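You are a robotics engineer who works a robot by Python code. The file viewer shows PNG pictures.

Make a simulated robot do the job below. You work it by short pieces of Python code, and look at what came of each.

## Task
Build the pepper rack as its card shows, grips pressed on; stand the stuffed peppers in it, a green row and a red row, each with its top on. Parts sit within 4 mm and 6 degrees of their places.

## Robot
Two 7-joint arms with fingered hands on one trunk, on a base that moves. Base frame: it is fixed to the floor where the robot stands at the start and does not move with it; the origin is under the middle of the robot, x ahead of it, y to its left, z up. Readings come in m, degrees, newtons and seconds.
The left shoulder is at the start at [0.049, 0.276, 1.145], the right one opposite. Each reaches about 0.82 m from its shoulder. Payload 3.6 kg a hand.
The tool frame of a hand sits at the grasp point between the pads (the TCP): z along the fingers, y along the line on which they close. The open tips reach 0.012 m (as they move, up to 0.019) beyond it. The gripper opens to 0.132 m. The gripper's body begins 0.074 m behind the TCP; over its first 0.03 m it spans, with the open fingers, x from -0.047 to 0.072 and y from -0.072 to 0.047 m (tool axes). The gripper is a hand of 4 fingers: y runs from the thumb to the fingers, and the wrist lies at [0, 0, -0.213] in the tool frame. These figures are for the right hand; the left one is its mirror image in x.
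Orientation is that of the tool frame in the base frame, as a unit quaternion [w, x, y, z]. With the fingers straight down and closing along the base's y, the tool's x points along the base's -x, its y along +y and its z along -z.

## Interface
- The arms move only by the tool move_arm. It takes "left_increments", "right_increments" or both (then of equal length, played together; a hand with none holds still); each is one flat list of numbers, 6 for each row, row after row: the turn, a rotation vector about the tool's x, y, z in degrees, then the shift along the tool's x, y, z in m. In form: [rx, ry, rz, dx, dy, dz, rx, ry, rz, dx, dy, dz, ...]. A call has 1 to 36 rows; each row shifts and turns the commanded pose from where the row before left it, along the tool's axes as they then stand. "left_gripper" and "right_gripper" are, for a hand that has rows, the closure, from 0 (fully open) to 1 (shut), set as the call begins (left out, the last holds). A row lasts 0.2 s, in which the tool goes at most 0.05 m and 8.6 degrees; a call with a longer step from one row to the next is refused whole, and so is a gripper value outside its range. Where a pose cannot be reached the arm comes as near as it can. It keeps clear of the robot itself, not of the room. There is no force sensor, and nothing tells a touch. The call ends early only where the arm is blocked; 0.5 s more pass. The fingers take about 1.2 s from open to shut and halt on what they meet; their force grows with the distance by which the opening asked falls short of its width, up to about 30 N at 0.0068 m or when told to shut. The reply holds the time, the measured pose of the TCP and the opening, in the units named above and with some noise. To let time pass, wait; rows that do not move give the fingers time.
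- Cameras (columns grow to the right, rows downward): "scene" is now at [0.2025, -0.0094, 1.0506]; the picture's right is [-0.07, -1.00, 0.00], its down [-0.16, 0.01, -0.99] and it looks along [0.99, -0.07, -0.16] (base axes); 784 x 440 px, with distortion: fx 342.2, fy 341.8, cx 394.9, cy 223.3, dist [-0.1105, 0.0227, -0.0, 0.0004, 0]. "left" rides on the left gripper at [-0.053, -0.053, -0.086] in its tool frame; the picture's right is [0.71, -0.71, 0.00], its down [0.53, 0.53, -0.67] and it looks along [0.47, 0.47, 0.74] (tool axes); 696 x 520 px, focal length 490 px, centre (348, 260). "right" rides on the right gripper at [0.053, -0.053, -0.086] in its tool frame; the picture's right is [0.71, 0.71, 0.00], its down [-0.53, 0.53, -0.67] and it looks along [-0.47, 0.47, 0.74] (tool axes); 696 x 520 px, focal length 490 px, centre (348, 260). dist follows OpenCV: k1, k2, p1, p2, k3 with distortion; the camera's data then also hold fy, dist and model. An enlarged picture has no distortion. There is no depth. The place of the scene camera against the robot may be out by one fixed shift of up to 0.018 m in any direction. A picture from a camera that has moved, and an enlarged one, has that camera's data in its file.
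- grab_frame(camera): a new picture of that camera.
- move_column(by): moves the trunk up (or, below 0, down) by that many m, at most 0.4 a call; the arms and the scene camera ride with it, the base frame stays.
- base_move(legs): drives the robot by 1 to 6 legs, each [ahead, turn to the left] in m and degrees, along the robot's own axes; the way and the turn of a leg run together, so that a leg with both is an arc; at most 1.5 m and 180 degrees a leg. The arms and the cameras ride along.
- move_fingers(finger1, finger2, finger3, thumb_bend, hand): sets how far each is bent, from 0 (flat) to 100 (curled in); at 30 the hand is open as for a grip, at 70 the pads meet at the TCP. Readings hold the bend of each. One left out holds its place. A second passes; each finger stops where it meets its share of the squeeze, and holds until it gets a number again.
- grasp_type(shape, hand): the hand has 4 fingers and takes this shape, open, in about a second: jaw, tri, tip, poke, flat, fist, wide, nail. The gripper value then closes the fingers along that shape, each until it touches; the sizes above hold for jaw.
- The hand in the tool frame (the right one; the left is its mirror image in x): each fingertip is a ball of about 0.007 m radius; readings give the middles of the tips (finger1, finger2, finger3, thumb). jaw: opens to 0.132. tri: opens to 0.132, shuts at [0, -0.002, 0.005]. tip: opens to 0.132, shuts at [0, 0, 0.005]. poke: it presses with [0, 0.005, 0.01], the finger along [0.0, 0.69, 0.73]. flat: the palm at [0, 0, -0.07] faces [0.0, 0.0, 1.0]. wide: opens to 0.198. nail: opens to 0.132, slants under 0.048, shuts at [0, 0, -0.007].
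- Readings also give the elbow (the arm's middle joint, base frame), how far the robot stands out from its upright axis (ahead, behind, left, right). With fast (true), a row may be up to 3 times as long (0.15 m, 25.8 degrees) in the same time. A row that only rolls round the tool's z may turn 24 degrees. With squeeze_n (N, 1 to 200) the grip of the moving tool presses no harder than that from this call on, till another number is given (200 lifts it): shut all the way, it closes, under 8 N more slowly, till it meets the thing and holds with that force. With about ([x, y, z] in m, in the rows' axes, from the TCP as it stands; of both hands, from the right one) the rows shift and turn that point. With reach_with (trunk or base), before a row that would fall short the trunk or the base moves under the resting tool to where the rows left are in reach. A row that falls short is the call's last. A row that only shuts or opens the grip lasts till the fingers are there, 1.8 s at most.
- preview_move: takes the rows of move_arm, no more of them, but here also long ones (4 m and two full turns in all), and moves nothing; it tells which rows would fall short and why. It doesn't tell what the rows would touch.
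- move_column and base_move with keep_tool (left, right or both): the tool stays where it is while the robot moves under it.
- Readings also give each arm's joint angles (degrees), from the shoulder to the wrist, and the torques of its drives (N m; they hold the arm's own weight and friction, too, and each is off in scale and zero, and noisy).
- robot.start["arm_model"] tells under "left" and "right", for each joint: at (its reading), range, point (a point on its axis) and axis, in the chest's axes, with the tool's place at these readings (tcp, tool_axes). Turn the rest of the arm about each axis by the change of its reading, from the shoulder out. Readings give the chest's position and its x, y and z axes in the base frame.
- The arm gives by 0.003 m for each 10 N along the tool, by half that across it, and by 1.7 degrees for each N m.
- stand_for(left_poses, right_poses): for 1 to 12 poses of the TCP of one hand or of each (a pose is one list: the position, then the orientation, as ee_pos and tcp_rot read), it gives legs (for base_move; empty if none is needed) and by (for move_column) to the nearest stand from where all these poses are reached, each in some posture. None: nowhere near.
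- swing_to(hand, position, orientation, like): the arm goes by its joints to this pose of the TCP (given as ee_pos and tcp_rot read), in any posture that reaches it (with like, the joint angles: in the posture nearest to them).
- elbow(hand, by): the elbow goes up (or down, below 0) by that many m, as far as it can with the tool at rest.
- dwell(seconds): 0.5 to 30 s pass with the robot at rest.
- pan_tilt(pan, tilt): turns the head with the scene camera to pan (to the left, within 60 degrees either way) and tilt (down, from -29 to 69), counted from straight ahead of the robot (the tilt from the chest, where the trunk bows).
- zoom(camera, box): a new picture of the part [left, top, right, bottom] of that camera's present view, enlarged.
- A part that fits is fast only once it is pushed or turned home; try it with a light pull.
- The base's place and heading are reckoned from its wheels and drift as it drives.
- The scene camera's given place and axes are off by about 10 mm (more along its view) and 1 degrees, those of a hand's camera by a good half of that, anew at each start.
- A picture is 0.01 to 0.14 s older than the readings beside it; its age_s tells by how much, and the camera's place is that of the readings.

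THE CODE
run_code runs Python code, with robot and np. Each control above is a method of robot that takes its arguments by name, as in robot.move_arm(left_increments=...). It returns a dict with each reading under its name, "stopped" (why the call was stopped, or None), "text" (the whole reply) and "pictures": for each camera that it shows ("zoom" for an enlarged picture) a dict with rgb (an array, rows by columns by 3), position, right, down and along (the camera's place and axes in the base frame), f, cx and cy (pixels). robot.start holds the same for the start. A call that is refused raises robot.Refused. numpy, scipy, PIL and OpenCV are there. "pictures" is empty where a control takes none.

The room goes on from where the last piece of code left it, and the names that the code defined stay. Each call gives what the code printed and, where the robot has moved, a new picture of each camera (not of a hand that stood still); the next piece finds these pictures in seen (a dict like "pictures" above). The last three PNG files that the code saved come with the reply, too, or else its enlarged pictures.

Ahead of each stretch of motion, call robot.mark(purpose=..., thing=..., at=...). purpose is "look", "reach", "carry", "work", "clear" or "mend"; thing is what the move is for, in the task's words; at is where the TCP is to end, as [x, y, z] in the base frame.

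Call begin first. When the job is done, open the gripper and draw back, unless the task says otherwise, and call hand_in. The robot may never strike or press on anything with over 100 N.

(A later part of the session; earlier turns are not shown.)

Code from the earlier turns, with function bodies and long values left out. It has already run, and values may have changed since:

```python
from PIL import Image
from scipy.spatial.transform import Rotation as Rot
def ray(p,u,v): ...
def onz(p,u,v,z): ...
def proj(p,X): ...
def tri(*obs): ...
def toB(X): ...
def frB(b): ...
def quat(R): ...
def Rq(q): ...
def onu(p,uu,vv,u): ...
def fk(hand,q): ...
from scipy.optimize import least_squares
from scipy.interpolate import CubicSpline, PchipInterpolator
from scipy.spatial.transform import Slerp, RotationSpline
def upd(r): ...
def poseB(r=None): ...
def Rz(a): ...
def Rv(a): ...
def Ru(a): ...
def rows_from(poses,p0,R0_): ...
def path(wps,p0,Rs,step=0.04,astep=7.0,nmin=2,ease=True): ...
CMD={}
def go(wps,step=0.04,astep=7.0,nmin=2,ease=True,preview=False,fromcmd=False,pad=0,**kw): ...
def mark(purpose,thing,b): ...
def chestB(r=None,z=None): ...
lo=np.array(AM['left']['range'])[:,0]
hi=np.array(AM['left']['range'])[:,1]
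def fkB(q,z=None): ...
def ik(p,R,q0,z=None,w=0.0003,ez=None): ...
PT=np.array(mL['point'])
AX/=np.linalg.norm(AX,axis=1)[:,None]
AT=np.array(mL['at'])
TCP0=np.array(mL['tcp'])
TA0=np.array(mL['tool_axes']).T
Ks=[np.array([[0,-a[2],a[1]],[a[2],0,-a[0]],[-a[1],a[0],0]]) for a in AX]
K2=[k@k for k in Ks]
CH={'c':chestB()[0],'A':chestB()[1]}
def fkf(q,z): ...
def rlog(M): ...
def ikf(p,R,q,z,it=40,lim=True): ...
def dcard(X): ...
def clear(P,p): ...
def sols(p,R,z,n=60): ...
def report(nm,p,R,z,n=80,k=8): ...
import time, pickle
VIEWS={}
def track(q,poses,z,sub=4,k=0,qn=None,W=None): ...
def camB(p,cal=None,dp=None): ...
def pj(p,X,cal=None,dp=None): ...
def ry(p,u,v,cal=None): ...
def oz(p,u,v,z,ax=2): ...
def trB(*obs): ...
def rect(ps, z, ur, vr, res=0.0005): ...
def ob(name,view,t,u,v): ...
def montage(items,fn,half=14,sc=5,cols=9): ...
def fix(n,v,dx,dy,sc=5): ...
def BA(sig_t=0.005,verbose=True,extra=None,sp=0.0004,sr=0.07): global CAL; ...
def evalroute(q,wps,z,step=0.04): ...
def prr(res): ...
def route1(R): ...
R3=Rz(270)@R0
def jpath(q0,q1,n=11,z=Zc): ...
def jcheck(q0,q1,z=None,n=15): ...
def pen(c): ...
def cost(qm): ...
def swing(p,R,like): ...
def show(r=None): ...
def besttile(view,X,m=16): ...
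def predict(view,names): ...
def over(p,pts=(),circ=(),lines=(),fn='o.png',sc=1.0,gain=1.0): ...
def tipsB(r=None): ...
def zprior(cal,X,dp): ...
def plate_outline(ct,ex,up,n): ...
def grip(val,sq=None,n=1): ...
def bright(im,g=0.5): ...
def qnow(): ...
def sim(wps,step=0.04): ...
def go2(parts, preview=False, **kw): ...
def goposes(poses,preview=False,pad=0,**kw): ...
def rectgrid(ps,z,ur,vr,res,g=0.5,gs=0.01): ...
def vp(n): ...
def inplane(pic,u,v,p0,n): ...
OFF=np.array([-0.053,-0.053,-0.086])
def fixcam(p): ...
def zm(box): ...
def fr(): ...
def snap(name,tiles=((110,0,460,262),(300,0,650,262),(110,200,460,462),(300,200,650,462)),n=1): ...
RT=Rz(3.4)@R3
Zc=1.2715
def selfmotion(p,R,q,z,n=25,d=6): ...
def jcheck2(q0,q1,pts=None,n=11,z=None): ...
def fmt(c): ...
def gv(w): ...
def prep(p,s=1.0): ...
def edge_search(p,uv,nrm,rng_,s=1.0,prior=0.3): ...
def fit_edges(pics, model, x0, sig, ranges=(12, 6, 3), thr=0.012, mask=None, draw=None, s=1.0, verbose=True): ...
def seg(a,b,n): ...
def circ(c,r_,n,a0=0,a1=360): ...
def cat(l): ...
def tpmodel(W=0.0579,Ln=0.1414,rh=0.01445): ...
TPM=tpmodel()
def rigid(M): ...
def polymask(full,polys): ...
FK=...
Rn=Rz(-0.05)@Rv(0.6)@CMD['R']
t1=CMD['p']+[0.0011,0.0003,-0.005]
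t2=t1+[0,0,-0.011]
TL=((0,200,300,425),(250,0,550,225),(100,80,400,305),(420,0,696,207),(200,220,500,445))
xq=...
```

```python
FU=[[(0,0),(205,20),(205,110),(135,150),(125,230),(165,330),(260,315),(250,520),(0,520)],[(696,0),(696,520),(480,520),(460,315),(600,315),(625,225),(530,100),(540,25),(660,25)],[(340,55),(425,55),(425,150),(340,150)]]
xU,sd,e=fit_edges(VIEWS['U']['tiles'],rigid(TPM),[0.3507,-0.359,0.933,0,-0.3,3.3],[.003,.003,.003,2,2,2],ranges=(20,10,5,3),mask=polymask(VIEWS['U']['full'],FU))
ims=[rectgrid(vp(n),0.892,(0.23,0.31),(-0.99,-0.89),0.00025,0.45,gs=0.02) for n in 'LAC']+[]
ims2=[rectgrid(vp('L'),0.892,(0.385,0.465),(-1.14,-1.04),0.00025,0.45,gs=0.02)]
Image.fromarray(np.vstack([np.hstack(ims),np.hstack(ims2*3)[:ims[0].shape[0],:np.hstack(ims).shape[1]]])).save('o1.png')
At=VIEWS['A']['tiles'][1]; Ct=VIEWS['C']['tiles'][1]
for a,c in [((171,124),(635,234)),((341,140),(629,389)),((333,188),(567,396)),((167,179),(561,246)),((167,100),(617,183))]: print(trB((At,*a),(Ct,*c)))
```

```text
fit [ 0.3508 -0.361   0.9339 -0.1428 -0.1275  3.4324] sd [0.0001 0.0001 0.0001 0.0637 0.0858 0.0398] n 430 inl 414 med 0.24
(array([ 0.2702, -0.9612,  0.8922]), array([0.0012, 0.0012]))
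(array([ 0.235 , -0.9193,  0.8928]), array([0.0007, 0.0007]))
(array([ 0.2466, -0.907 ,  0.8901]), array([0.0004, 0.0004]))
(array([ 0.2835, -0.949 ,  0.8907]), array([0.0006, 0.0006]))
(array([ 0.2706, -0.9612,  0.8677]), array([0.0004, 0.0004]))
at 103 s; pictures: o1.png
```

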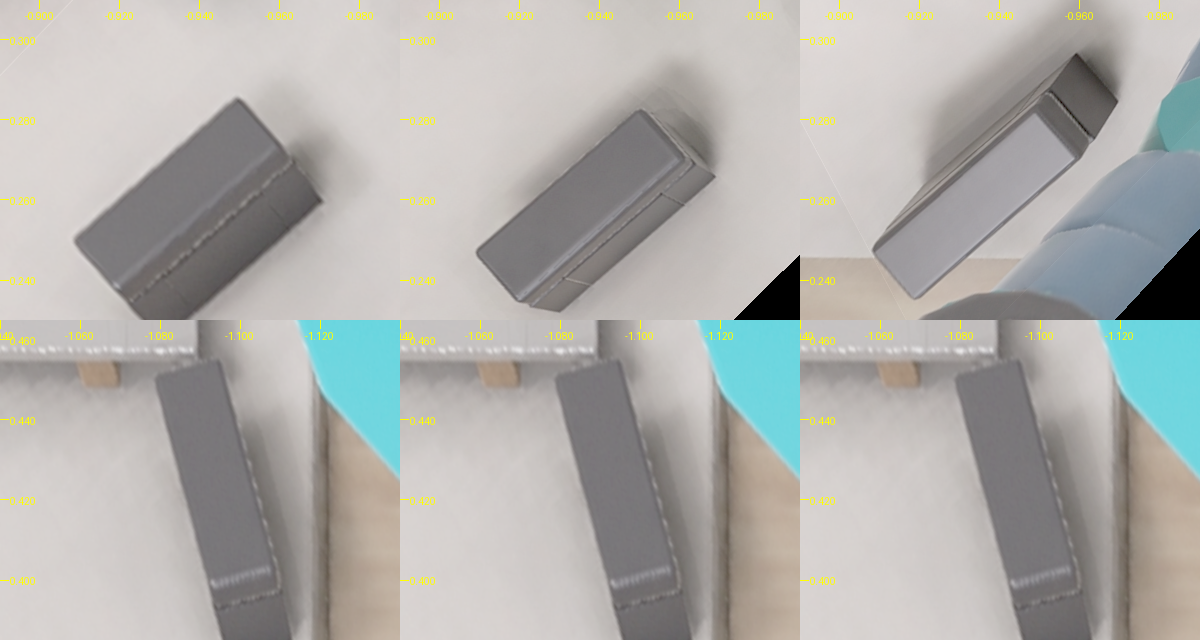

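```python
def fixcam(p):
    p=dict(p); e,R=poseB(); c=toB(p['position'])-R@OFF
    est=0.43*e+0.43*c+0.14*CMD['p'] if np.linalg.norm(e-CMD['p'])<0.003 else (e+c)/2
    CMD['est']=est
    p['position']=frB(est+R@OFF); return p
def fk_batch(Q,z):
    n=len(Q); R=np.tile(CH['A'],(n,1,1)); t=np.tile(np.r_[CH['c'][:2],z],(n,1)); P=np.zeros((n,7,3));Aa=np.zeros((n,7,3)); d=np.radians(Q-AT)
    for i in range(7):
        P[:,i]=R@PT[i]+t; Aa[:,i]=R@AX[i]
        Ri=np.eye(3)+np.sin(d[:,i])[:,None,None]*Ks[i]+(1-np.cos(d[:,i]))[:,None,None]*K2[i]
        R=R@Ri; t=P[:,i]-R@PT[i]
    p=R@TCP0+t
    J=np.concatenate([np.cross(Aa,p[:,None]-P).transpose(0,2,1),Aa.transpose(0,2,1)*0.3],1)
    return p,R@TA0,P,J
ENV={'rack':0.96,'board':0.907}
def floor(X):
    du=np.maximum(0,np.maximum(0.28-X[...,0],X[...,0]-0.42)); dv=np.maximum(0,np.maximum(-0.51-X[...,1],X[...,1]+0.21))
    return np.maximum(ENV['board'],ENV['rack']-1.0*np.hypot(du,dv))
def handpts(w,held=None):
    r_=w/2+0.018; H=[(r_,0,0.014),(-r_,0,0.014),(0,r_,0.014),(0,-r_,0.014),(-0.075,-0.075,-0.08)]
    return np.array(H+(list(held) if held is not None else []),float)
def plan(q0,pe,Re,guess,H,z=None,N=22,K=4,mz=0.02,qpref=None,wt=12,freeyaw=False,verbose=True,nfev=60):
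    z=Zc if z is None else z; q0=np.array(q0,float); pe=np.array(pe,float)
    kn=np.linspace(0,1,K+2); s=np.linspace(0,1,N+1); Bm=CubicSpline(kn,np.eye(K+2),bc_type='natural')(s)
    G=np.array([q0]+[np.array(g,float) for g in guess]); X0=np.stack([np.interp(kn,np.linspace(0,1,len(G)),G[:,j]) for j in range(7)],1)[1:]
    sl=np.linspace(0,1,6)[None,:,None]
    def res(x,info=False):
        Q=Bm@np.vstack([q0,x.reshape(-1,7)]); p,R,P,J=fk_batch(Q,z)
        Jm=(J[1:]+J[:-1])/2; u_,sv,vt=np.linalg.svd(Jm); n=vt[:,-1]; dQ=np.diff(Q,axis=0)
        hor=n*(n*dQ).sum(1)[:,None]
        W=p[:,None]+np.einsum('nij,kj->nki',R,H)
        zc=W[...,2]-floor(W); ends=np.minimum(zc[0].min(),zc[-1].min()); m=np.minimum(mz,np.minimum(zc[0].min()+s*0.15,zc[-1].min()+(1-s)*0.15))
        A=np.concatenate([P[:,1:2]+sl*(P[:,3:4]-P[:,1:2]),P[:,3:4]+sl*(P[:,5:6]-P[:,3:4]),P[:,5:6]+sl*0.6*(p[:,None]-P[:,5:6])],1)
        dc=dcard(A.reshape(-1,3)).reshape(A.shape[:2]).min(1)-0.055; dh=dcard(W.reshape(-1,3)).reshape(W.shape[:2]).min(1)
        dw=np.minimum((0.617-A[...,0]).min(1)-0.05,(0.617-W[...,0]).min(1)); ds=np.hypot(np.maximum(0,0.37-A[...,0]),np.maximum(0,1.53-A[...,2])).min(1)-0.055
        mar=np.minimum(Q-lo,hi-Q); er=rlog(R[-1]@Re.T)
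        if freeyaw: er=np.r_[np.cross(Re[:,2],R[-1][:,2])]
        if info: return dict(Q=Q,p=p,R=R,hor=np.abs((n*dQ).sum(1)).sum(),zc=zc.min(),card=dc.min(),hcard=dh.min(),wall=dw.min(),shelf=ds.min(),mar=mar[1:].min(),tilt=np.degrees(np.arccos(np.clip(-R[:,2,2],-1,1))).max(),sv=sv[:,-1].min(),len=np.linalg.norm(np.diff(p,axis=0),axis=1).sum(),err=np.linalg.norm(p[-1]-pe))
        return np.concatenate([hor.ravel()/0.15,(p[-1]-pe)/0.0002,er/0.001,R[:,:2,2].ravel()/np.radians(wt*np.sqrt(N)/2),
            np.maximum(0,m[:,None]-zc).ravel()/0.003,np.maximum(0,0.06-dc)/0.004,np.maximum(0,0.07-dh)/0.004,np.maximum(0,0.035-dw)/0.004,np.maximum(0,0.04-ds)/0.004,
            np.maximum(0,14-mar[1:]).ravel()/3,np.maximum(0,0.035-sv[:,-1])/0.005,np.diff(p,axis=0).ravel()*np.sqrt(N)/0.12,dQ.ravel()*np.sqrt(N)/70,np.diff(p,2,axis=0).ravel()*N**1.5/1.0,
            (Q[-1]-qpref)/8 if qpref is not None else []])
    so=least_squares(res,X0.ravel(),max_nfev=nfev,x_scale=10.0,diff_step=None)
    I=res(so.x,True); I['cost']=so.cost; I['x']=so.x
    if verbose: print('plan end',I['Q'][-1].round(0),{k:round(float(v),3) for k,v in I.items() if k not in 'QpRx'})
    return I
def toposes(I,pe,Re,step=0.04,astep=7.0,jstep=14,p0=None,R0_=None):
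    Q=I['Q']; f=CubicSpline(np.linspace(0,1,len(Q)),Q); s=np.linspace(0,1,200); Qs=f(s); p,R,_,_=fk_batch(Qs,Zc)
    p0=CMD['p'] if p0 is None else p0; R0_=CMD['R'] if R0_ is None else R0_
    p=p+(1-s)[:,None]*(p0-p[0])+s[:,None]*(np.array(pe)-p[-1])
    R=(Rot.from_rotvec((1-s)[:,None]*rlog(R0_@R[0].T)+s[:,None]*rlog(Re@R[-1].T))*Rot.from_matrix(R)).as_matrix()
    ds=np.maximum.reduce([np.linalg.norm(np.diff(p,axis=0),axis=1)/step,np.degrees((Rot.from_matrix(R[:-1]).inv()*Rot.from_matrix(R[1:])).magnitude())/astep,np.abs(np.diff(Qs,axis=0)).max(1)/jstep])
    c=np.r_[0,np.cumsum(ds)]; n=int(np.ceil(c[-1]))+1; w=np.ones(n); w[0]=w[-1]=0.5; t=np.minimum(np.cumsum(w)/w.sum()*c[-1],c[-1])
    sl=Slerp(c,Rot.from_matrix(R)); return [(np.array([np.interp(x,c,p[:,j]) for j in range(3)]),sl(x).as_matrix()) for x in t]
def simposes(poses,q0=None,dz=0,dq=0,verbose=True,p0=None,R0_=None):
    q=qnow() if q0 is None else np.array(q0,float)
    q,e,P=ikf(CMD['p'] if p0 is None else p0,CMD['R'] if R0_ is None else R0_,q+dq,Zc+dz)
    o=track(q,poses,Zc+dz,sub=2); Q=np.array([q]+[x[0] for x in o]); cl=np.array([clear(x[2],pp[0]) for x,pp in zip(o,poses)]).min(0)
    d=dict(q=Q[-1],mar=np.minimum(Q-lo,hi-Q).min(),dq=np.abs(np.diff(Q,axis=0)).max(),err=max(x[1] for x in o),cl=cl,Q=Q)
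    if verbose: print('  sim n',len(poses),Q[-1].round(0),'mar',round(d['mar']),'dq',round(d['dq']),'err',round(d['err'],4),'clr',cl.round(3))
    return d
def robust(poses,**kw):
    ds=[simposes(poses,**kw)]
    q=qnow() if kw.get('q0') is None else np.array(kw['q0'],float); n=np.linalg.svd(fkf(q,Zc)[3])[2][-1]
    ds+=[simposes(poses,dz=0.004,dq=5*n,**kw),simposes(poses,dz=-0.004,dq=-5*n,**kw)]
    return all(d['mar']>2 and d['err']<0.001 and d['cl'][0]>0.04 and d['cl'][2]>0.025 for d in ds)
GB=np.array([0.424,-1.080,0.8925]); GA=np.array([0.258,-0.920,0.8925])
t0=time.time(); pe=GB+[-0.005,0.01,0.065]; PLN={}
for yaw,guess in [(15,[[-35,125,-70,95,30,45,50],[0,95,-30,70,-80,55,150]]),(195,[[-35,125,-70,95,30,45,0],[0,95,-30,70,-80,55,-20]]),(105,[[-35,125,-70,95,30,45,-20],[0,95,-30,70,-80,55,-100]]),(-75,[[-35,125,-70,95,30,45,30],[0,95,-30,70,-80,55,80]]),(15.1,[[-25,115,-80,110,90,10,0],[0,95,-30,70,100,-55,0]])]:
    Re=Rz(yaw)@R3; print(yaw); I=plan(qnow(),pe,Re,guess,handpts(0.1)); ps=toposes(I,pe,Re); print(robust(ps),time.time()-t0); PLN[yaw]=(I,ps)
```

```text
15
plan end [ 35.  84. -50.  75. -87.  72. 191.] {'hor': 0.303, 'zc': 0.02, 'card': 0.077, 'hcard': 0.125, 'wall': 0.035, 'shelf': 0.077, 'mar': -19.139, 'tilt': 20.423, 'sv': 0.082, 'len': 0.738, 'err': 0.0, 'cost': 97.702}
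  sim n 35 [  94.   78. -147.   72.  -38.   45.  172.] mar 0 dq 61 err 0.0068 clr [0.079 0.023 0.078]
  sim n 35 [  94.   78. -147.   72.  -38.   44.  172.] mar 0 dq 61 err 0.006 clr [0.081 0.023 0.077]
  sim n 35 [  95.   79. -147.   72.  -39.   45.  172.] mar 0 dq 61 err 0.0075 clr [0.076 0.023 0.079]
False 3.226694345474243
195
plan end [ 33.  83. -47.  75. -89.  74.  11.] {'hor': 0.508, 'zc': 0.02, 'card': 0.075, 'hcard': 0.125, 'wall': 0.035, 'shelf': 0.067, 'mar': 24.278, 'tilt': 16.87, 'sv': 0.079, 'len': 0.733, 'err': 0.0, 'cost': 27.355}
  sim n 29 [ 33.  83. -47.  74. -89.  74.  11.] mar 23 dq 9 err 0.0 clr [0.073 0.035 0.068]
  sim n 29 [ 32.  82. -46.  74. -90.  74.  11.] mar 26 dq 9 err 0.0 clr [0.075 0.035 0.067]
  sim n 29 [ 34.  84. -48.  75. -88.  74.  11.] mar 19 dq 9 err 0.0 clr [0.071 0.035 0.069]
True 5.902453184127808
105
plan end [ 33.  83. -47.  75. -89.  74. -79.] {'hor': 0.61, 'zc': 0.02, 'card': 0.075, 'hcard': 0.125, 'wall': 0.039, 'shelf': 0.052, 'mar': 22.056, 'tilt': 16.238, 'sv': 0.079, 'len': 0.728, 'err': 0.0, 'cost': 27.937}
  sim n 40 [ 33.  83. -47.  75. -89.  74. -79.] mar 22 dq 9 err 0.0 clr [0.073 0.04  0.052]
  sim n 40 [ 32.  82. -45.  74. -90.  74. -79.] mar 23 dq 9 err 0.0 clr [0.075 0.04  0.051]
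  sim n 40 [ 34.  84. -48.  75. -88.  74. -79.] mar 19 dq 9 err 0.0 clr [0.071 0.04  0.053]
True 8.520482301712036
-75
plan end [ 33.  83. -47.  74. -89.  74. 101.] {'hor': 0.415, 'zc': 0.02, 'card': 0.075, 'hcard': 0.125, 'wall': 0.035, 'shelf': 0.071, 'mar': 23.914, 'tilt': 18.024, 'sv': 0.077, 'len': 0.737, 'err': 0.0, 'cost': 28.872}
  sim n 22 [ 32.  83. -46.  74. -89.  74. 101.] mar 23 dq 11 err 0.0 clr [0.072 0.023 0.072]
  sim n 22 [ 32.  82. -45.  74. -90.  74. 101.] mar 27 dq 11 err 0.0 clr [0.075 0.023 0.071]
  sim n 22 [ 33.  84. -47.  75. -89.  74. 101.] mar 19 dq 11 err 0.0 clr [0.07  0.023 0.073]
True 12.629213094711304
15.1
plan end [ 25.  78. -31.  74.  83. -81.  11.] {'hor': 0.941, 'zc': 0.02, 'card': 0.063, 'hcard': 0.125, 'wall': 0.126, 'shelf': 0.038, 'mar': 16.284, 'tilt': 17.497, 'sv': 0.032, 'len': 0.727, 'err': 0.0, 'cost': 32.027}
  sim n 26 [ 23.  77. -27.  74.  81. -83.  11.] mar 16 dq 14 err 0.0 clr [0.06  0.129 0.039]
  sim n 26 [ 25.  78. -31.  74.  83. -80.  11.] mar 18 dq 13 err 0.0 clr [0.066 0.129 0.037]
  sim n 26 [-66. 147.   4.  81. 164. -36. -16.] mar 0 dq 41 err 0.0412 clr [0.094 0.132 0.041]
False 18.198045253753662
at 103 s; pictures: none, as the robot has not moved
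```

```python
def run(poses,chk=True,**kw):
    if chk:
        rows=rows_from(poses,CMD['p'],CMD['R']); t=robot.preview_move(left_increments=rows)['text']
        assert 'every row is in reach' in t, t
    return goposes(poses,**kw)
I,ps=PLN[-75]
mark('reach','first grip',GB)
r=run(ps,left_gripper=gv(0.088))
v=snap('V',tiles=((200,30,500,255),(110,0,460,262),(300,0,650,262)))
Image.fromarray(rectgrid(vp('V'),0.8925,(0.38,0.47),(-1.12,-1.04),0.00015,0.45)).save('o1.png')
```

```text
t 107.8 stopped None | tcp [ 0.4192 -1.0713  0.9564] rot vs R3 [  0.34  -0.19 -74.97] open 0.0877 jaw
  q [31.1, 82.6, -43.4, 74.5, -90.6, 75.5, 101.3] elbow [ 0.3702 -0.7934  1.2454] chest [-0.2116 -0.685   1.2707] bend [44.0, 43.0, 43.0, 44.0]
  tips [[-0.0508, -0.0002, 0.0048], [-0.0001, 0.0513, 0.0044], [0.0498, 0.0008, 0.0051], [-0.0001, -0.0507, 0.0048]] tau [9.14, 11.84, 5.2, -0.3, 0.17, -0.14, 0.02]
  err [ 0.0002 -0.0013 -0.0011] [ 0.14 -0.33  0.03]
at 108 s; pictures: scene, left, o1.png
```

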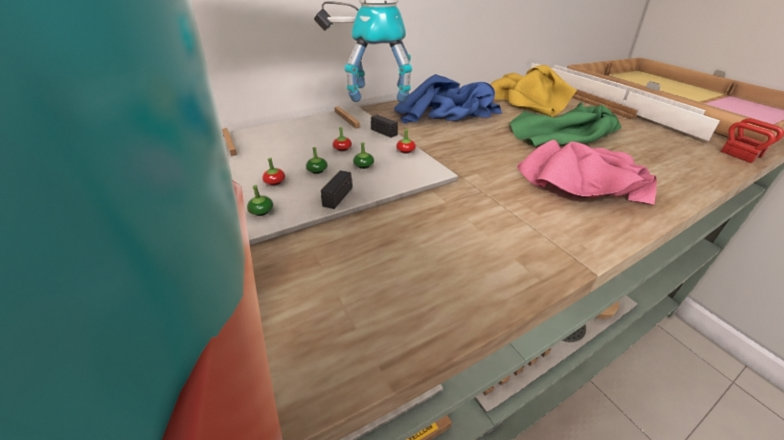

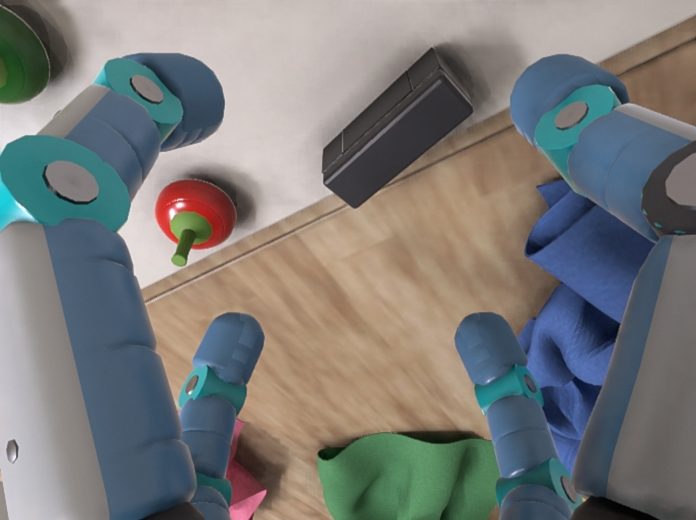

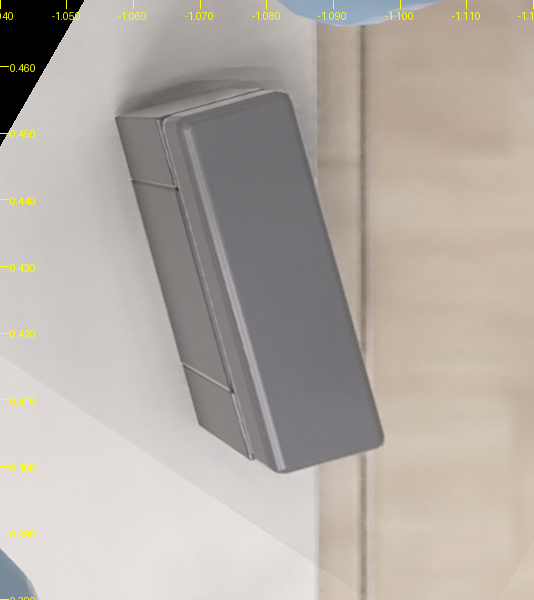

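```python
def bend(r_): return float(30+(0.073-r_)/0.00165)
def fingers(rx,ry):
    r=upd(robot.move_fingers(finger1=bend(rx),finger3=bend(rx),finger2=bend(ry),thumb_bend=bend(ry),hand='left')); show(); return r
def handpts(w,held=None):
    r_=w/2+0.018; H=[(r_,0,0.014),(-r_,0,0.014),(0,r_,0.014),(0,-r_,0.014),(-0.083,-0.083,-0.1)]
    return np.array(H+(list(held) if held is not None else []),float)
def down(tg,R,s1=0.014,s2=0.008,h=0.025,**kw):
    tg=np.array(tg,float); return go2([([(tg+[0,0,h],R)],s1,5),([(tg,R)],s2,4)],**kw)
GB=np.array([0.4279,-1.0823,0.8875]); Rg=Rz(15.8-90)@R3
r=down(GB,Rg)
if abs(poseB()[0][2]-CMD['p'][2])<0.003: r=fingers(0.011,0.030)
```

```text
t 109.8 stopped None | tcp [ 0.4285 -1.0823  0.8878] rot vs R3 [  0.     0.   -74.25] open 0.0877 jaw
  q [32.0, 72.7, -46.2, 61.4, -94.1, 70.8, 96.1] elbow [ 0.3555 -0.8209  1.1995] chest [-0.2115 -0.6849  1.2707] bend [44.0, 43.0, 43.0, 44.0]
  tips [[-0.0508, -0.0002, 0.0048], [-0.0001, 0.0513, 0.0044], [0.0498, 0.0008, 0.0051], [-0.0001, -0.0507, 0.0048]] tau [10.55, 11.4, 4.47, 0.03, 0.01, -0.16, 0.06]
  err [0.0006 0.     0.0003] [ 0.   -0.   -0.05]
t 111.1 stopped None | tcp [ 0.4268 -1.0837  0.8887] rot vs R3 [ -0.02  -0.12 -74.35] open 0.0207 fingers
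  q [32.0, 72.7, -46.2, 61.5, -94.1, 70.8, 96.1] elbow [ 0.3555 -0.8209  1.1995] chest [-0.2117 -0.6849  1.2707] bend [64.0, 55.0, 65.0, 55.0]
  tips [[-0.0154, -0.0002, 0.0064], [-0.0003, 0.0326, 0.0062], [0.0141, 0.0001, 0.0062], [0.0001, -0.0326, 0.0054]] tau [9.9, 11.53, 4.45, -0.25, 0.03, -0.14, 0.07]
at 111 s; pictures: scene, left
```

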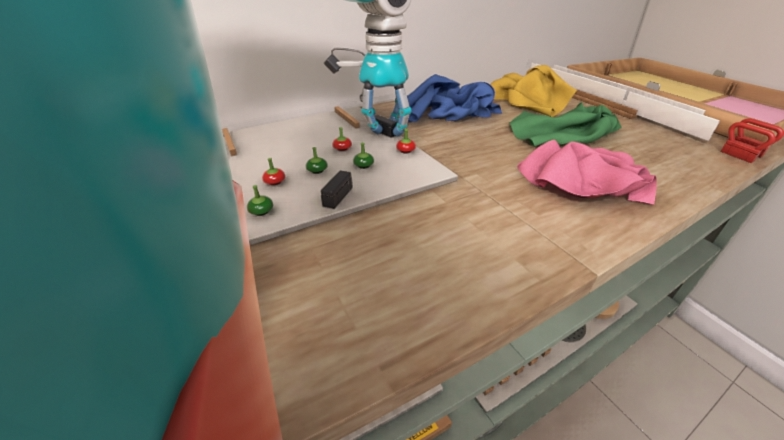

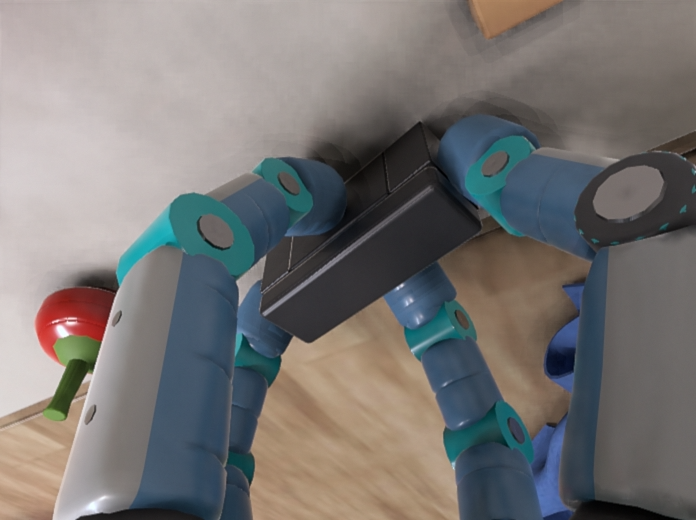

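```python
TABF=np.array([0.3434,-0.2317,0.9513]); TABN=np.array([0.3582,-0.4861,0.9513])
def vseg(p0,R,dz,step=0.015,Rn=None): return path([(np.array(p0)+[0,0,dz],R if Rn is None else Rn)],np.array(p0),R,step,5,nmin=1,ease=False)
def after(poses): return simposes(poses,verbose=False)['q']
lift=vseg(CMD['p'],CMD['R'],0.045,0.015); q1=after(lift); pe=TABF+[0,0,0.05]
HG=handpts(0.05,[(0.009,0.028,0.02),(-0.009,-0.028,0.02)])
PLN={}
for yaw,guess in [(-86.7,[[-30,125,-70,95,30,45,-30],[-52,78,-118,68,88,77,-90]]),(93.3,[[-30,125,-70,95,30,45,90],[-52,78,-118,68,88,77,90]])]:
    Re=Rz(yaw)@R3; print(yaw); I=plan(q1,pe,Re,guess,HG,K=5,N=26); ps=lift+toposes(I,pe,Re,p0=lift[-1][0],R0_=lift[-1][1]); print(robust(ps)); PLN[yaw]=(I,ps)
```

```text
-86.7
plan end [ -53.   76. -121.   69.   89.   81.  -91.] {'hor': 0.556, 'zc': 0.005, 'card': 0.064, 'hcard': 0.218, 'wall': 0.035, 'shelf': 0.077, 'mar': 13.088, 'tilt': 17.891, 'sv': 0.081, 'len': 0.882, 'err': 0.0, 'cost': 41.908}
  sim n 29 [ -53.   76. -121.   69.   89.   81.  -91.] mar 13 dq 13 err 0.0 clr [0.057 0.023 0.077]
  sim n 29 [ -52.   75. -123.   68.   90.   81.  -91.] mar 14 dq 13 err 0.0 clr [0.062 0.023 0.076]
  sim n 29 [ -54.   76. -120.   69.   88.   80.  -91.] mar 12 dq 13 err 0.0 clr [0.052 0.023 0.078]
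True
93.3
plan end [ -53.   76. -121.   69.   89.   81.   89.] {'hor': 0.755, 'zc': 0.005, 'card': 0.064, 'hcard': 0.114, 'wall': 0.038, 'shelf': 0.066, 'mar': 13.001, 'tilt': 18.588, 'sv': 0.081, 'len': 0.876, 'err': 0.0, 'cost': 38.169}
  sim n 38 [ -53.   76. -121.   69.   89.   80.   89.] mar 13 dq 7 err 0.0 clr [0.057 0.026 0.066]
  sim n 38 [ -51.   75. -123.   68.   91.   81.   89.] mar 15 dq 7 err 0.0 clr [0.062 0.026 0.064]
  sim n 38 [ -55.   76. -118.   69.   88.   80.   89.] mar 11 dq 8 err 0.0 clr [0.052 0.026 0.068]
True
at 111 s; pictures: none, as the robot has not moved
```

```python
I,ps=PLN[-86.7]; Re=Rz(-86.7)@R3
ps=ps+vseg(ps[-1][0],Re,-0.018,0.009)
mark('carry','first grip',TABF+[0,0,0.002])
r=run(ps)
v=snap('W',tiles=((220,40,520,265),(220,130,520,355)))
```

```text
t 118.1 stopped None | tcp [ 0.3435 -0.2313  0.9837] rot vs R3 [  0.27   0.07 -86.67] open 0.0193 fingers
  q [-53.0, 74.6, -118.6, 67.1, 88.7, 78.1, -90.8] elbow [ 0.3343 -0.517   1.2545] chest [-0.2116 -0.6841  1.2707] bend [66.0, 54.0, 65.0, 55.0]
  tips [[-0.0143, 0.0, 0.0052], [-0.0001, 0.033, 0.0067], [0.0123, -0.0004, 0.0066], [-0.0006, -0.0313, 0.0053]] tau [-10.81, 9.13, -4.88, -0.41, 0.06, -0.21, 0.06]
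  err [0.0001 0.0004 0.0004] [ 0.23 -0.12  0.03]
at 118 s; pictures: scene, left, 241_zoom.png, 242_zoom.png
```

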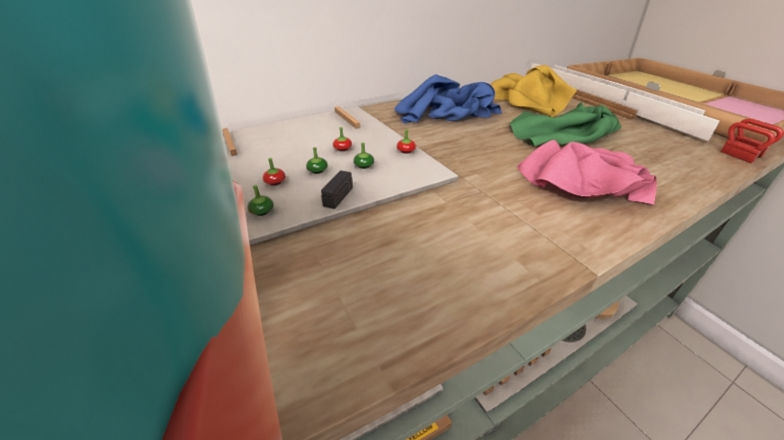

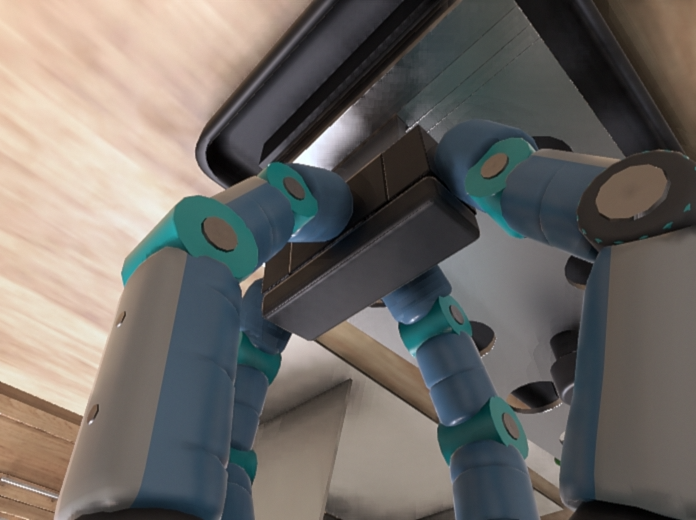

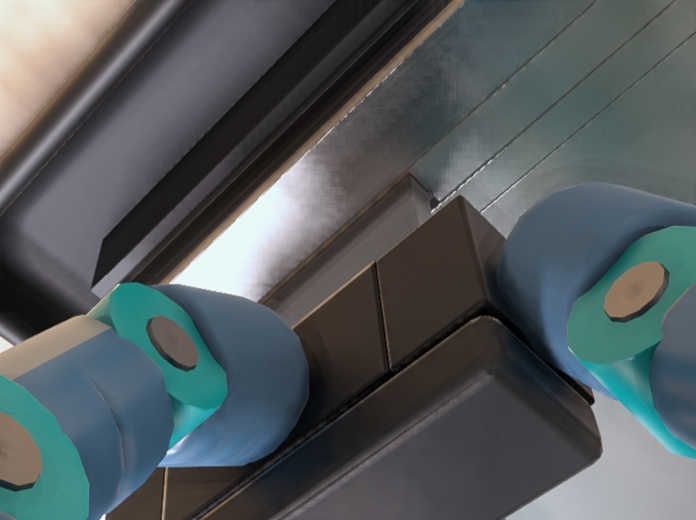

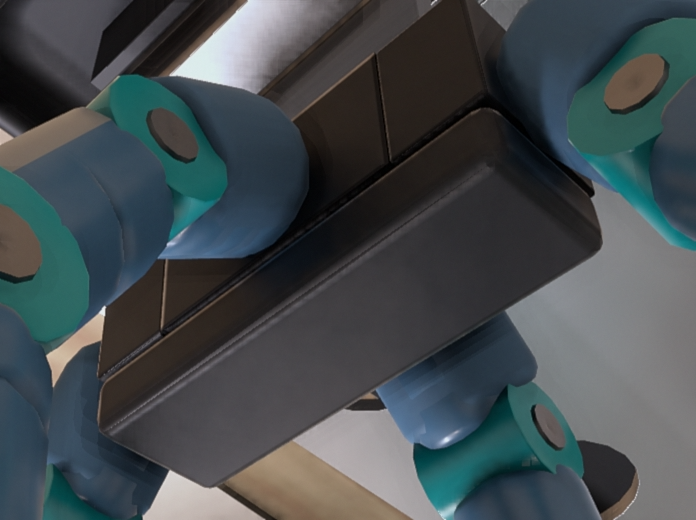

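```python
Vt=VIEWS['V']['tiles'][0]; cV=camB(Vt)[0]
def rp(px,py,z=0.8925,u1=0.47,v1=-1.04,res=0.00015): return np.array([u1-py*res,v1-px*res,z])
def along(c,X,p0,n): return c+(X-c)*((p0-c)@n)/((X-c)@n)
zb0=0.868; ez=np.array([0,0,1.])
b1=along(cV,rp(116,116),np.array([0,0,zb0]),ez); b2=along(cV,rp(200,424),np.array([0,0,zb0]),ez)
ex=(b1-b2)/np.linalg.norm(b1-b2); ey=np.cross(ez,ex); c0=np.array([0.4279,-1.0823,zb0]); Rg_=np.stack([ex,ey,ez],1)
for nm,px in {'b1':(116,116),'b2':(200,424),'sb1':(132,181),'sb2':(183,363),'st1':(177,188),'st2':(233,392),'t1':(162,120),'t2':(252,459)}.items():
    print(nm,(along(cV,rp(*px),b1,ey)-c0)@Rg_)
W_=VIEWS['W']['tiles']
ims=[rectgrid(vp('W'),z,(0.305,0.405),(-0.26,-0.205),0.00012,0.6) for z in (0.9335,0.9635)]
Image.fromarray(np.hstack(ims)).save('o1.png'); print(CMD['est'],camB(W_[0])[0])
```

```text
b1 [0.0276 0.0087 0.    ]
b2 [-0.028   0.0087  0.    ]
sb1 [ 0.0158  0.0087 -0.0008]
sb2 [-0.0171  0.0087 -0.0002]
st1 [0.0161 0.0087 0.0173]
st2 [-0.017   0.0087  0.0175]
t1 [0.0272 0.0087 0.0187]
t2 [-0.0278  0.0087  0.0177]
[ 0.343  -0.2313  0.9829] [ 0.3926 -0.1692  1.07  ]
at 118 s; pictures: o1.png
```

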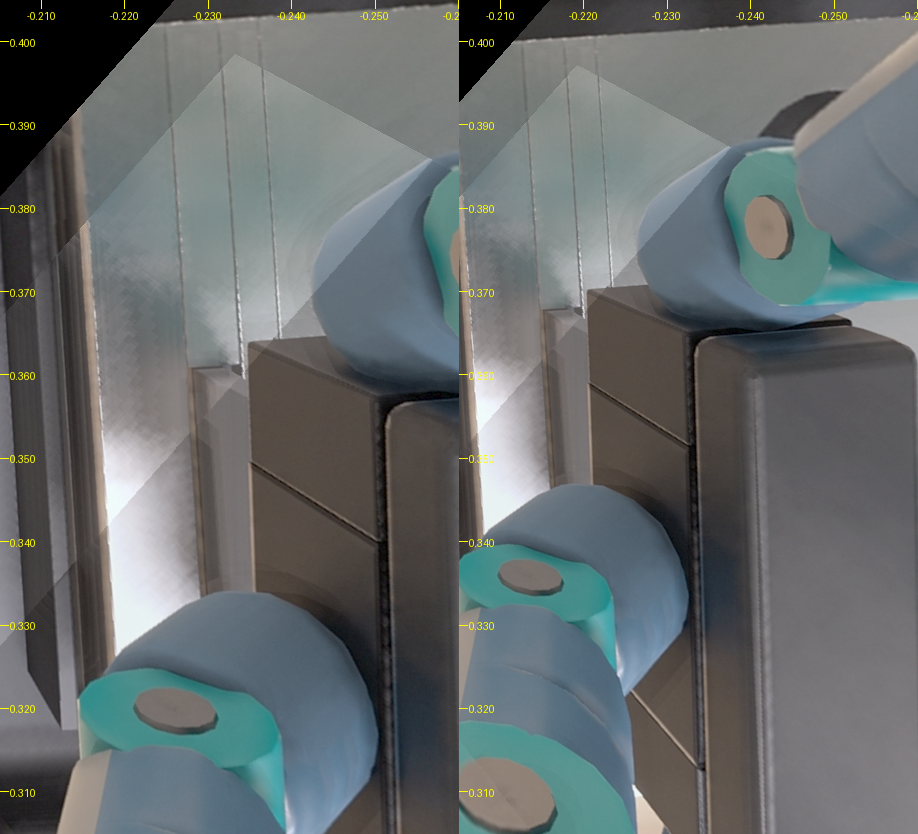

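```python
def pnp(obs,x0,sig):
    def res(x):
        R=Rot.from_euler('xyz',x[3:6],degrees=True).as_matrix()
        return np.concatenate([(pj(p,x[:3]+R@np.array(M))-uv)/1.5 for p,uv,M in obs]+[(x-x0)/sig])
    s=least_squares(res,x0,x_scale=sig); print('pose',s.x,'sd',np.sqrt(np.diag(np.linalg.inv(s.jac.T@s.jac))),'res',(s.fun[:-6]*1.5).round(1)); return s.x
a,b,hh,ss=0.0277,0.0087,0.018,0.0165
obs=[(W_[0],(460,196),(a,b,0)),(W_[0],(375,262),(ss,b,0)),(W_[0],(387,371),(ss,b,hh)),(W_[0],(490,311),(a,b,hh)),(W_[1],(98,377),(-a,b,hh)),(W_[1],(162,333),(-ss,b,hh)),(W_[1],(593,195),(a,-b,hh))]
xg=pnp(obs,np.array([0.343,-0.2313,0.9635,0,0,3.3]),np.array([.002,.002,.003,5,5,5]))
montage([('',p,*uv) for p,uv,M in obs],'m.png',half=20,sc=4,cols=7)
p,R=poseB(); print(tipsB()-p+CMD['est'])
```

```text
pose [ 0.3431 -0.2298  0.962   5.9043 -2.74    2.4604] sd [0.0002 0.0002 0.0003 0.5257 0.3602 0.2814] res [-1.  -0.8  0.1 -0.6  4.9  3.9 -3.4 -3.8 -0.5  0.6  0.3 -1.7 -0.4  2.6]
[[ 0.3422 -0.217   0.9778]
 [ 0.3101 -0.2331  0.9762]
 [ 0.3442 -0.2435  0.9763]
 [ 0.3743 -0.2289  0.9777]]
at 118 s; pictures: m.png
```

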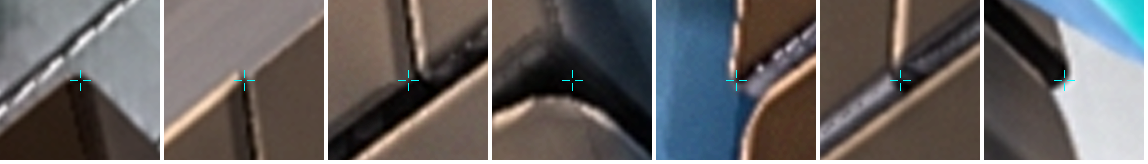

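```python
obs[2]=(W_[0],(390,369),(ss,b,hh)); obs[3]=(W_[0],(486.5,306),(a,b,hh)); obs[0]=(W_[0],(459.5,196),(a,b,0))
xg=pnp(obs,np.array([0.343,-0.2313,0.9635,0,0,3.3]),np.array([.002,.002,.003,5,5,5]))
def boxlines(x):
    R=Rot.from_euler('xyz',x[3:6],degrees=True).as_matrix(); T=lambda l:np.array(l)@R.T+x[:3]
    return [T([(a,b,z),(-a,b,z),(-a,-b,z),(a,-b,z),(a,b,z)]) for z in (0,hh,0.0245)]+[T([(s,b,0),(s,b,hh)]) for s in (a,-a,ss,-ss)]
over(W_[1],lines=boxlines(xg),fn='o1.png',sc=1.5,gain=1.6);over(W_[0],lines=boxlines(xg),fn='o2.png',sc=1.5,gain=1.6)
```

```text
pose [ 0.343  -0.2302  0.962   4.7815 -2.1837  2.5908] sd [0.0002 0.0002 0.0003 0.5234 0.3617 0.2815] res [-0.6 -0.6  0.6 -0.   1.4  3.1 -0.9 -2.6 -0.3  1.2  0.4 -2.  -0.6  1.1]
at 118 s; pictures: o1.png, o2.png
```

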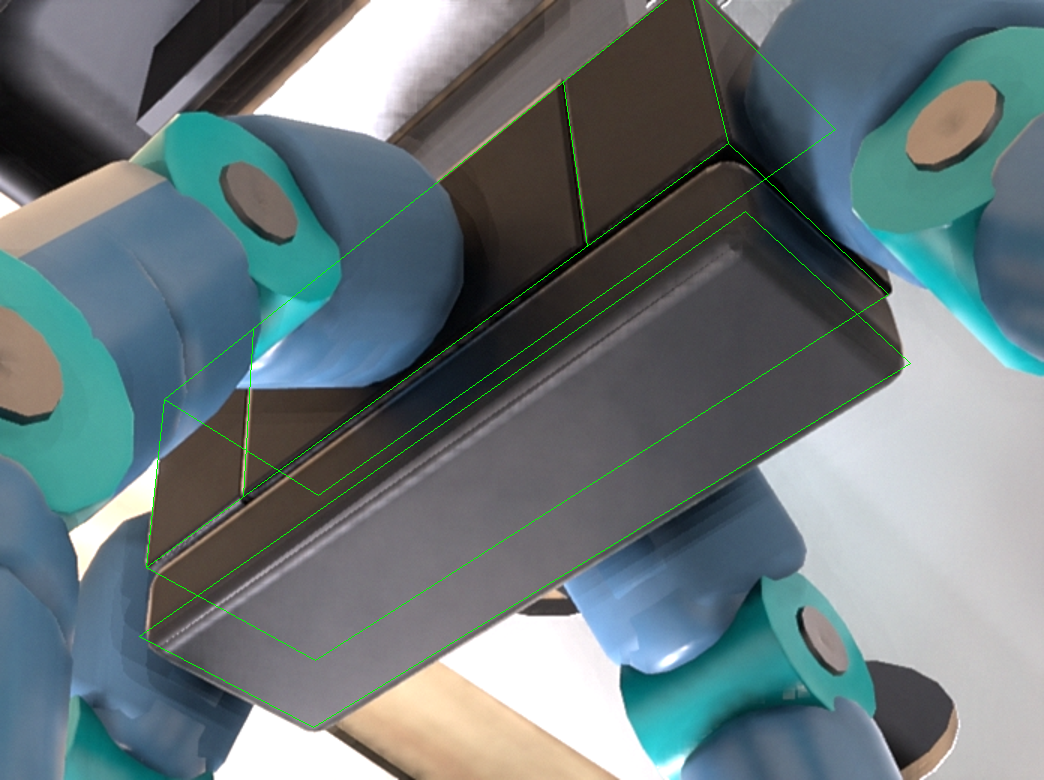

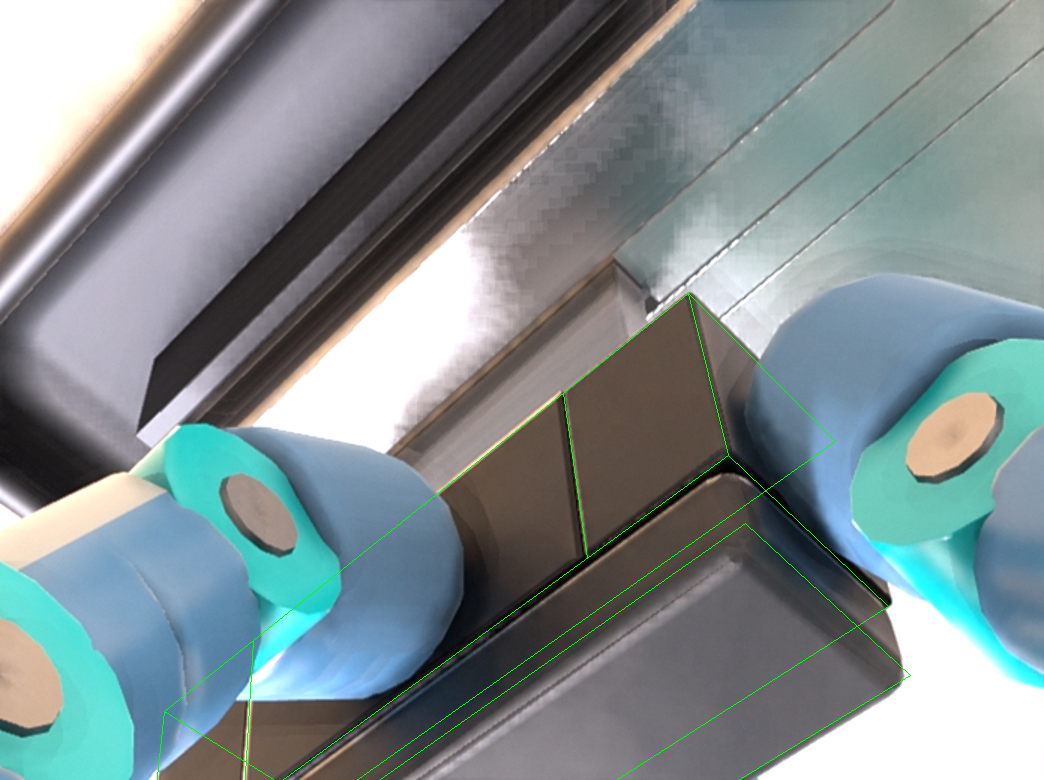

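```python
def E(x): return Rot.from_euler('xyz',x[3:6],degrees=True).as_matrix()
def retarget(xnow,xwant):
    # hand pose that brings the held part from pose xnow to pose xwant
    e=CMD['est']; dR=E(xwant)@E(xnow).T
    return np.array(xwant[:3])+dR@(e-xnow[:3]), dR@CMD['R']
def inhand(x): p,R=CMD['est'],poseB()[1]; return R.T@(x[:3]-p),R.T@E(x)
def fromhand(h): p,R=CMD['est'],poseB()[1]; return np.r_[p+R@h[0],Rot.from_matrix(R@h[1]).as_euler('xyz',degrees=True)]
HG_=inhand(xg)
tg,Rn=retarget(xg,np.array([0.3438,-0.2322,0.9535,0,0,3.3])); print(tg,CMD['p'])
r=go2([([(tg,Rn)],0.004,2)])
v=snap('X',tiles=((220,40,520,265),(220,130,520,355)))
xg2=fromhand(HG_); print(xg2)
X_=VIEWS['X']['tiles']
over(X_[0],lines=boxlines(xg2),fn='o2.png',sc=1.5,gain=1.3)
Image.fromarray(rectgrid(vp('X'),0.9335,(0.305,0.405),(-0.26,-0.205),0.00012,0.6)).save('o1.png')
```

```text
[ 0.3446 -0.2315  0.9745] [ 0.3434 -0.2317  0.9833]
t 119.0 stopped None | tcp [ 0.3452 -0.2326  0.974 ] rot vs R3 [ -5.52  -1.87 -86.31] open 0.0193 fingers
  q [-55.0, 70.2, -117.4, 57.8, 86.7, 83.2, -85.1] elbow [ 0.3222 -0.4937  1.2436] chest [-0.2116 -0.6839  1.2707] bend [66.0, 54.0, 65.0, 55.0]
  tips [[-0.0143, 0.0, 0.0052], [-0.0001, 0.033, 0.0067], [0.0123, -0.0004, 0.0066], [-0.0006, -0.0313, 0.0053]] tau [-12.29, 8.37, -4.54, -0.3, 0.07, -0.04, 0.08]
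  err [ 0.0006 -0.0011 -0.0005] [ 0.07  0.26 -0.3 ]
[ 0.344  -0.2329  0.9531 -0.1361  0.3839  2.959 ]
at 119 s; pictures: scene, left, o2.png, o1.png
```

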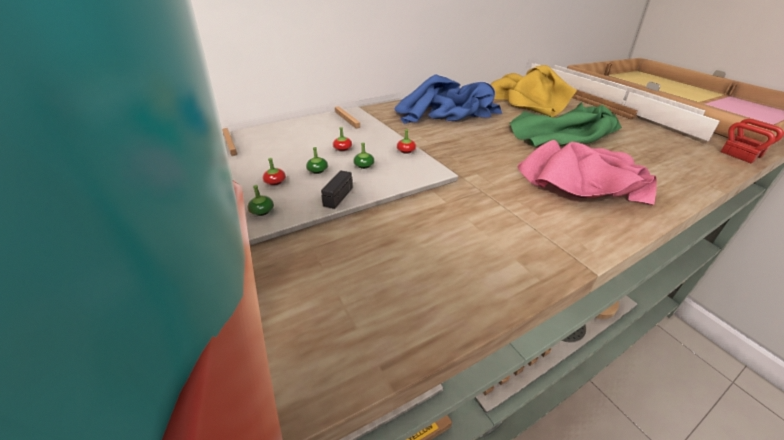

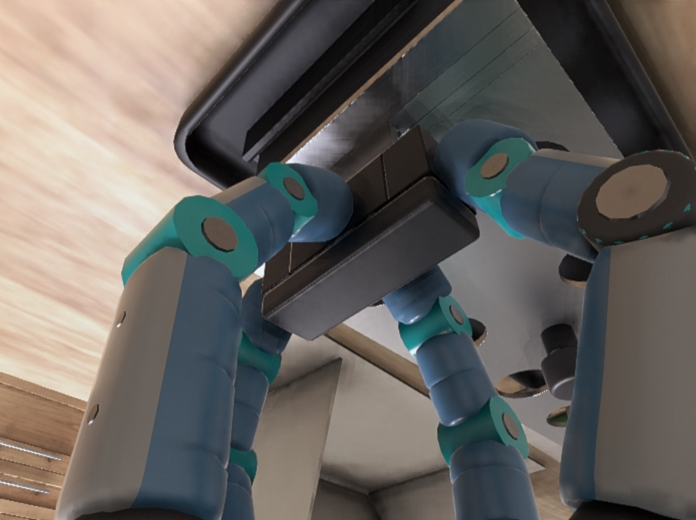

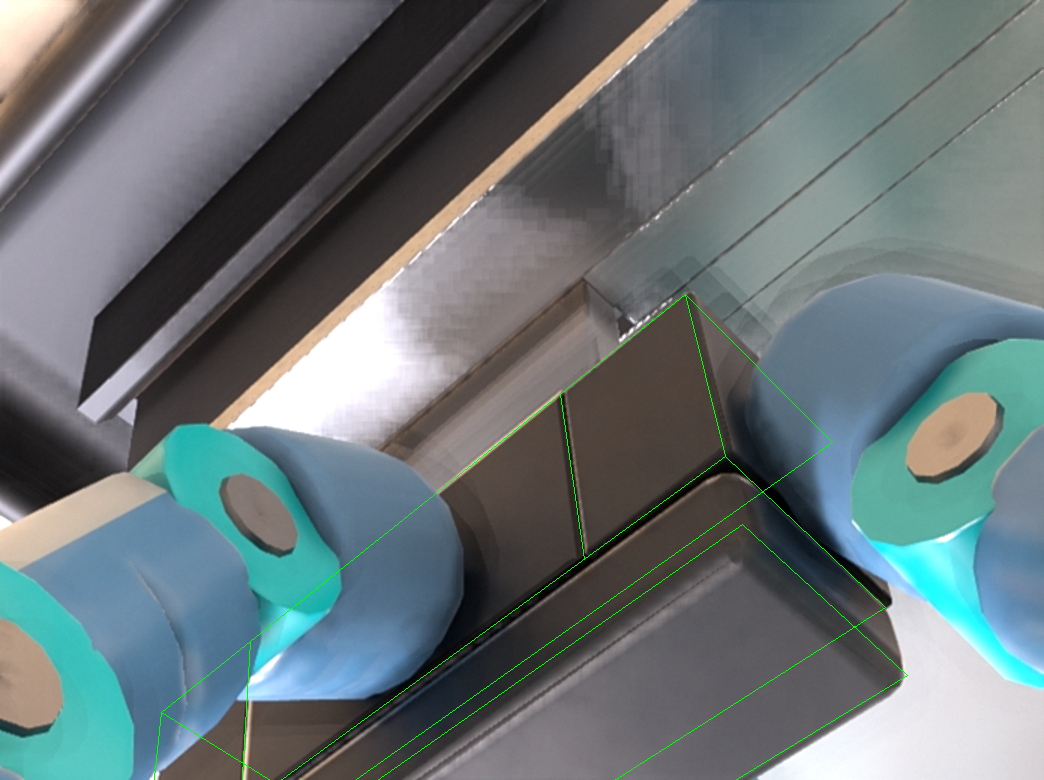

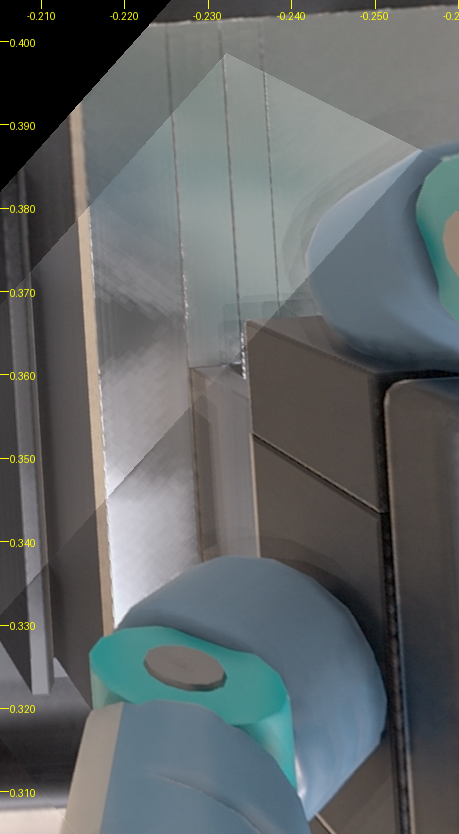

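```python
Rn=Rz(0.3)@CMD['R']; t1=CMD['p']+[-0.0001,0.0005,-0.001]; t2=t1+[0,0,-0.008]
mark('work','first grip',t1+[0,0,-0.02])
r=go2([([(t1,Rn)],0.002,2),([(t2,Rn)],0.002,2)])
v=snap('Y',tiles=((220,40,520,265),))
xg2=fromhand(HG_); print(xg2)
over(v['tiles'][0],lines=boxlines(xg2),fn='o2.png',sc=1.5,gain=1.3)
```

```text
t 120.6 stopped None | tcp [ 0.3455 -0.2297  0.9663] rot vs R3 [ -5.46  -2.26 -85.89] open 0.0193 fingers
  q [-54.9, 69.0, -116.8, 56.4, 87.1, 82.4, -84.3] elbow [ 0.3147 -0.4927  1.2417] chest [-0.2116 -0.6841  1.2707] bend [66.0, 54.0, 65.0, 55.0]
  tips [[-0.0143, 0.0, 0.0052], [-0.0001, 0.033, 0.0067], [0.0123, -0.0004, 0.0066], [-0.0006, -0.0313, 0.0053]] tau [-11.83, 8.98, -4.7, -0.26, 0.05, -0.04, 0.07]
  err [0.0011 0.0013 0.0008] [-0.13 -0.02 -0.18]
[ 0.3441 -0.2312  0.9452 -0.3552  0.1196  3.387 ]
at 121 s; pictures: scene, left, o2.png
```

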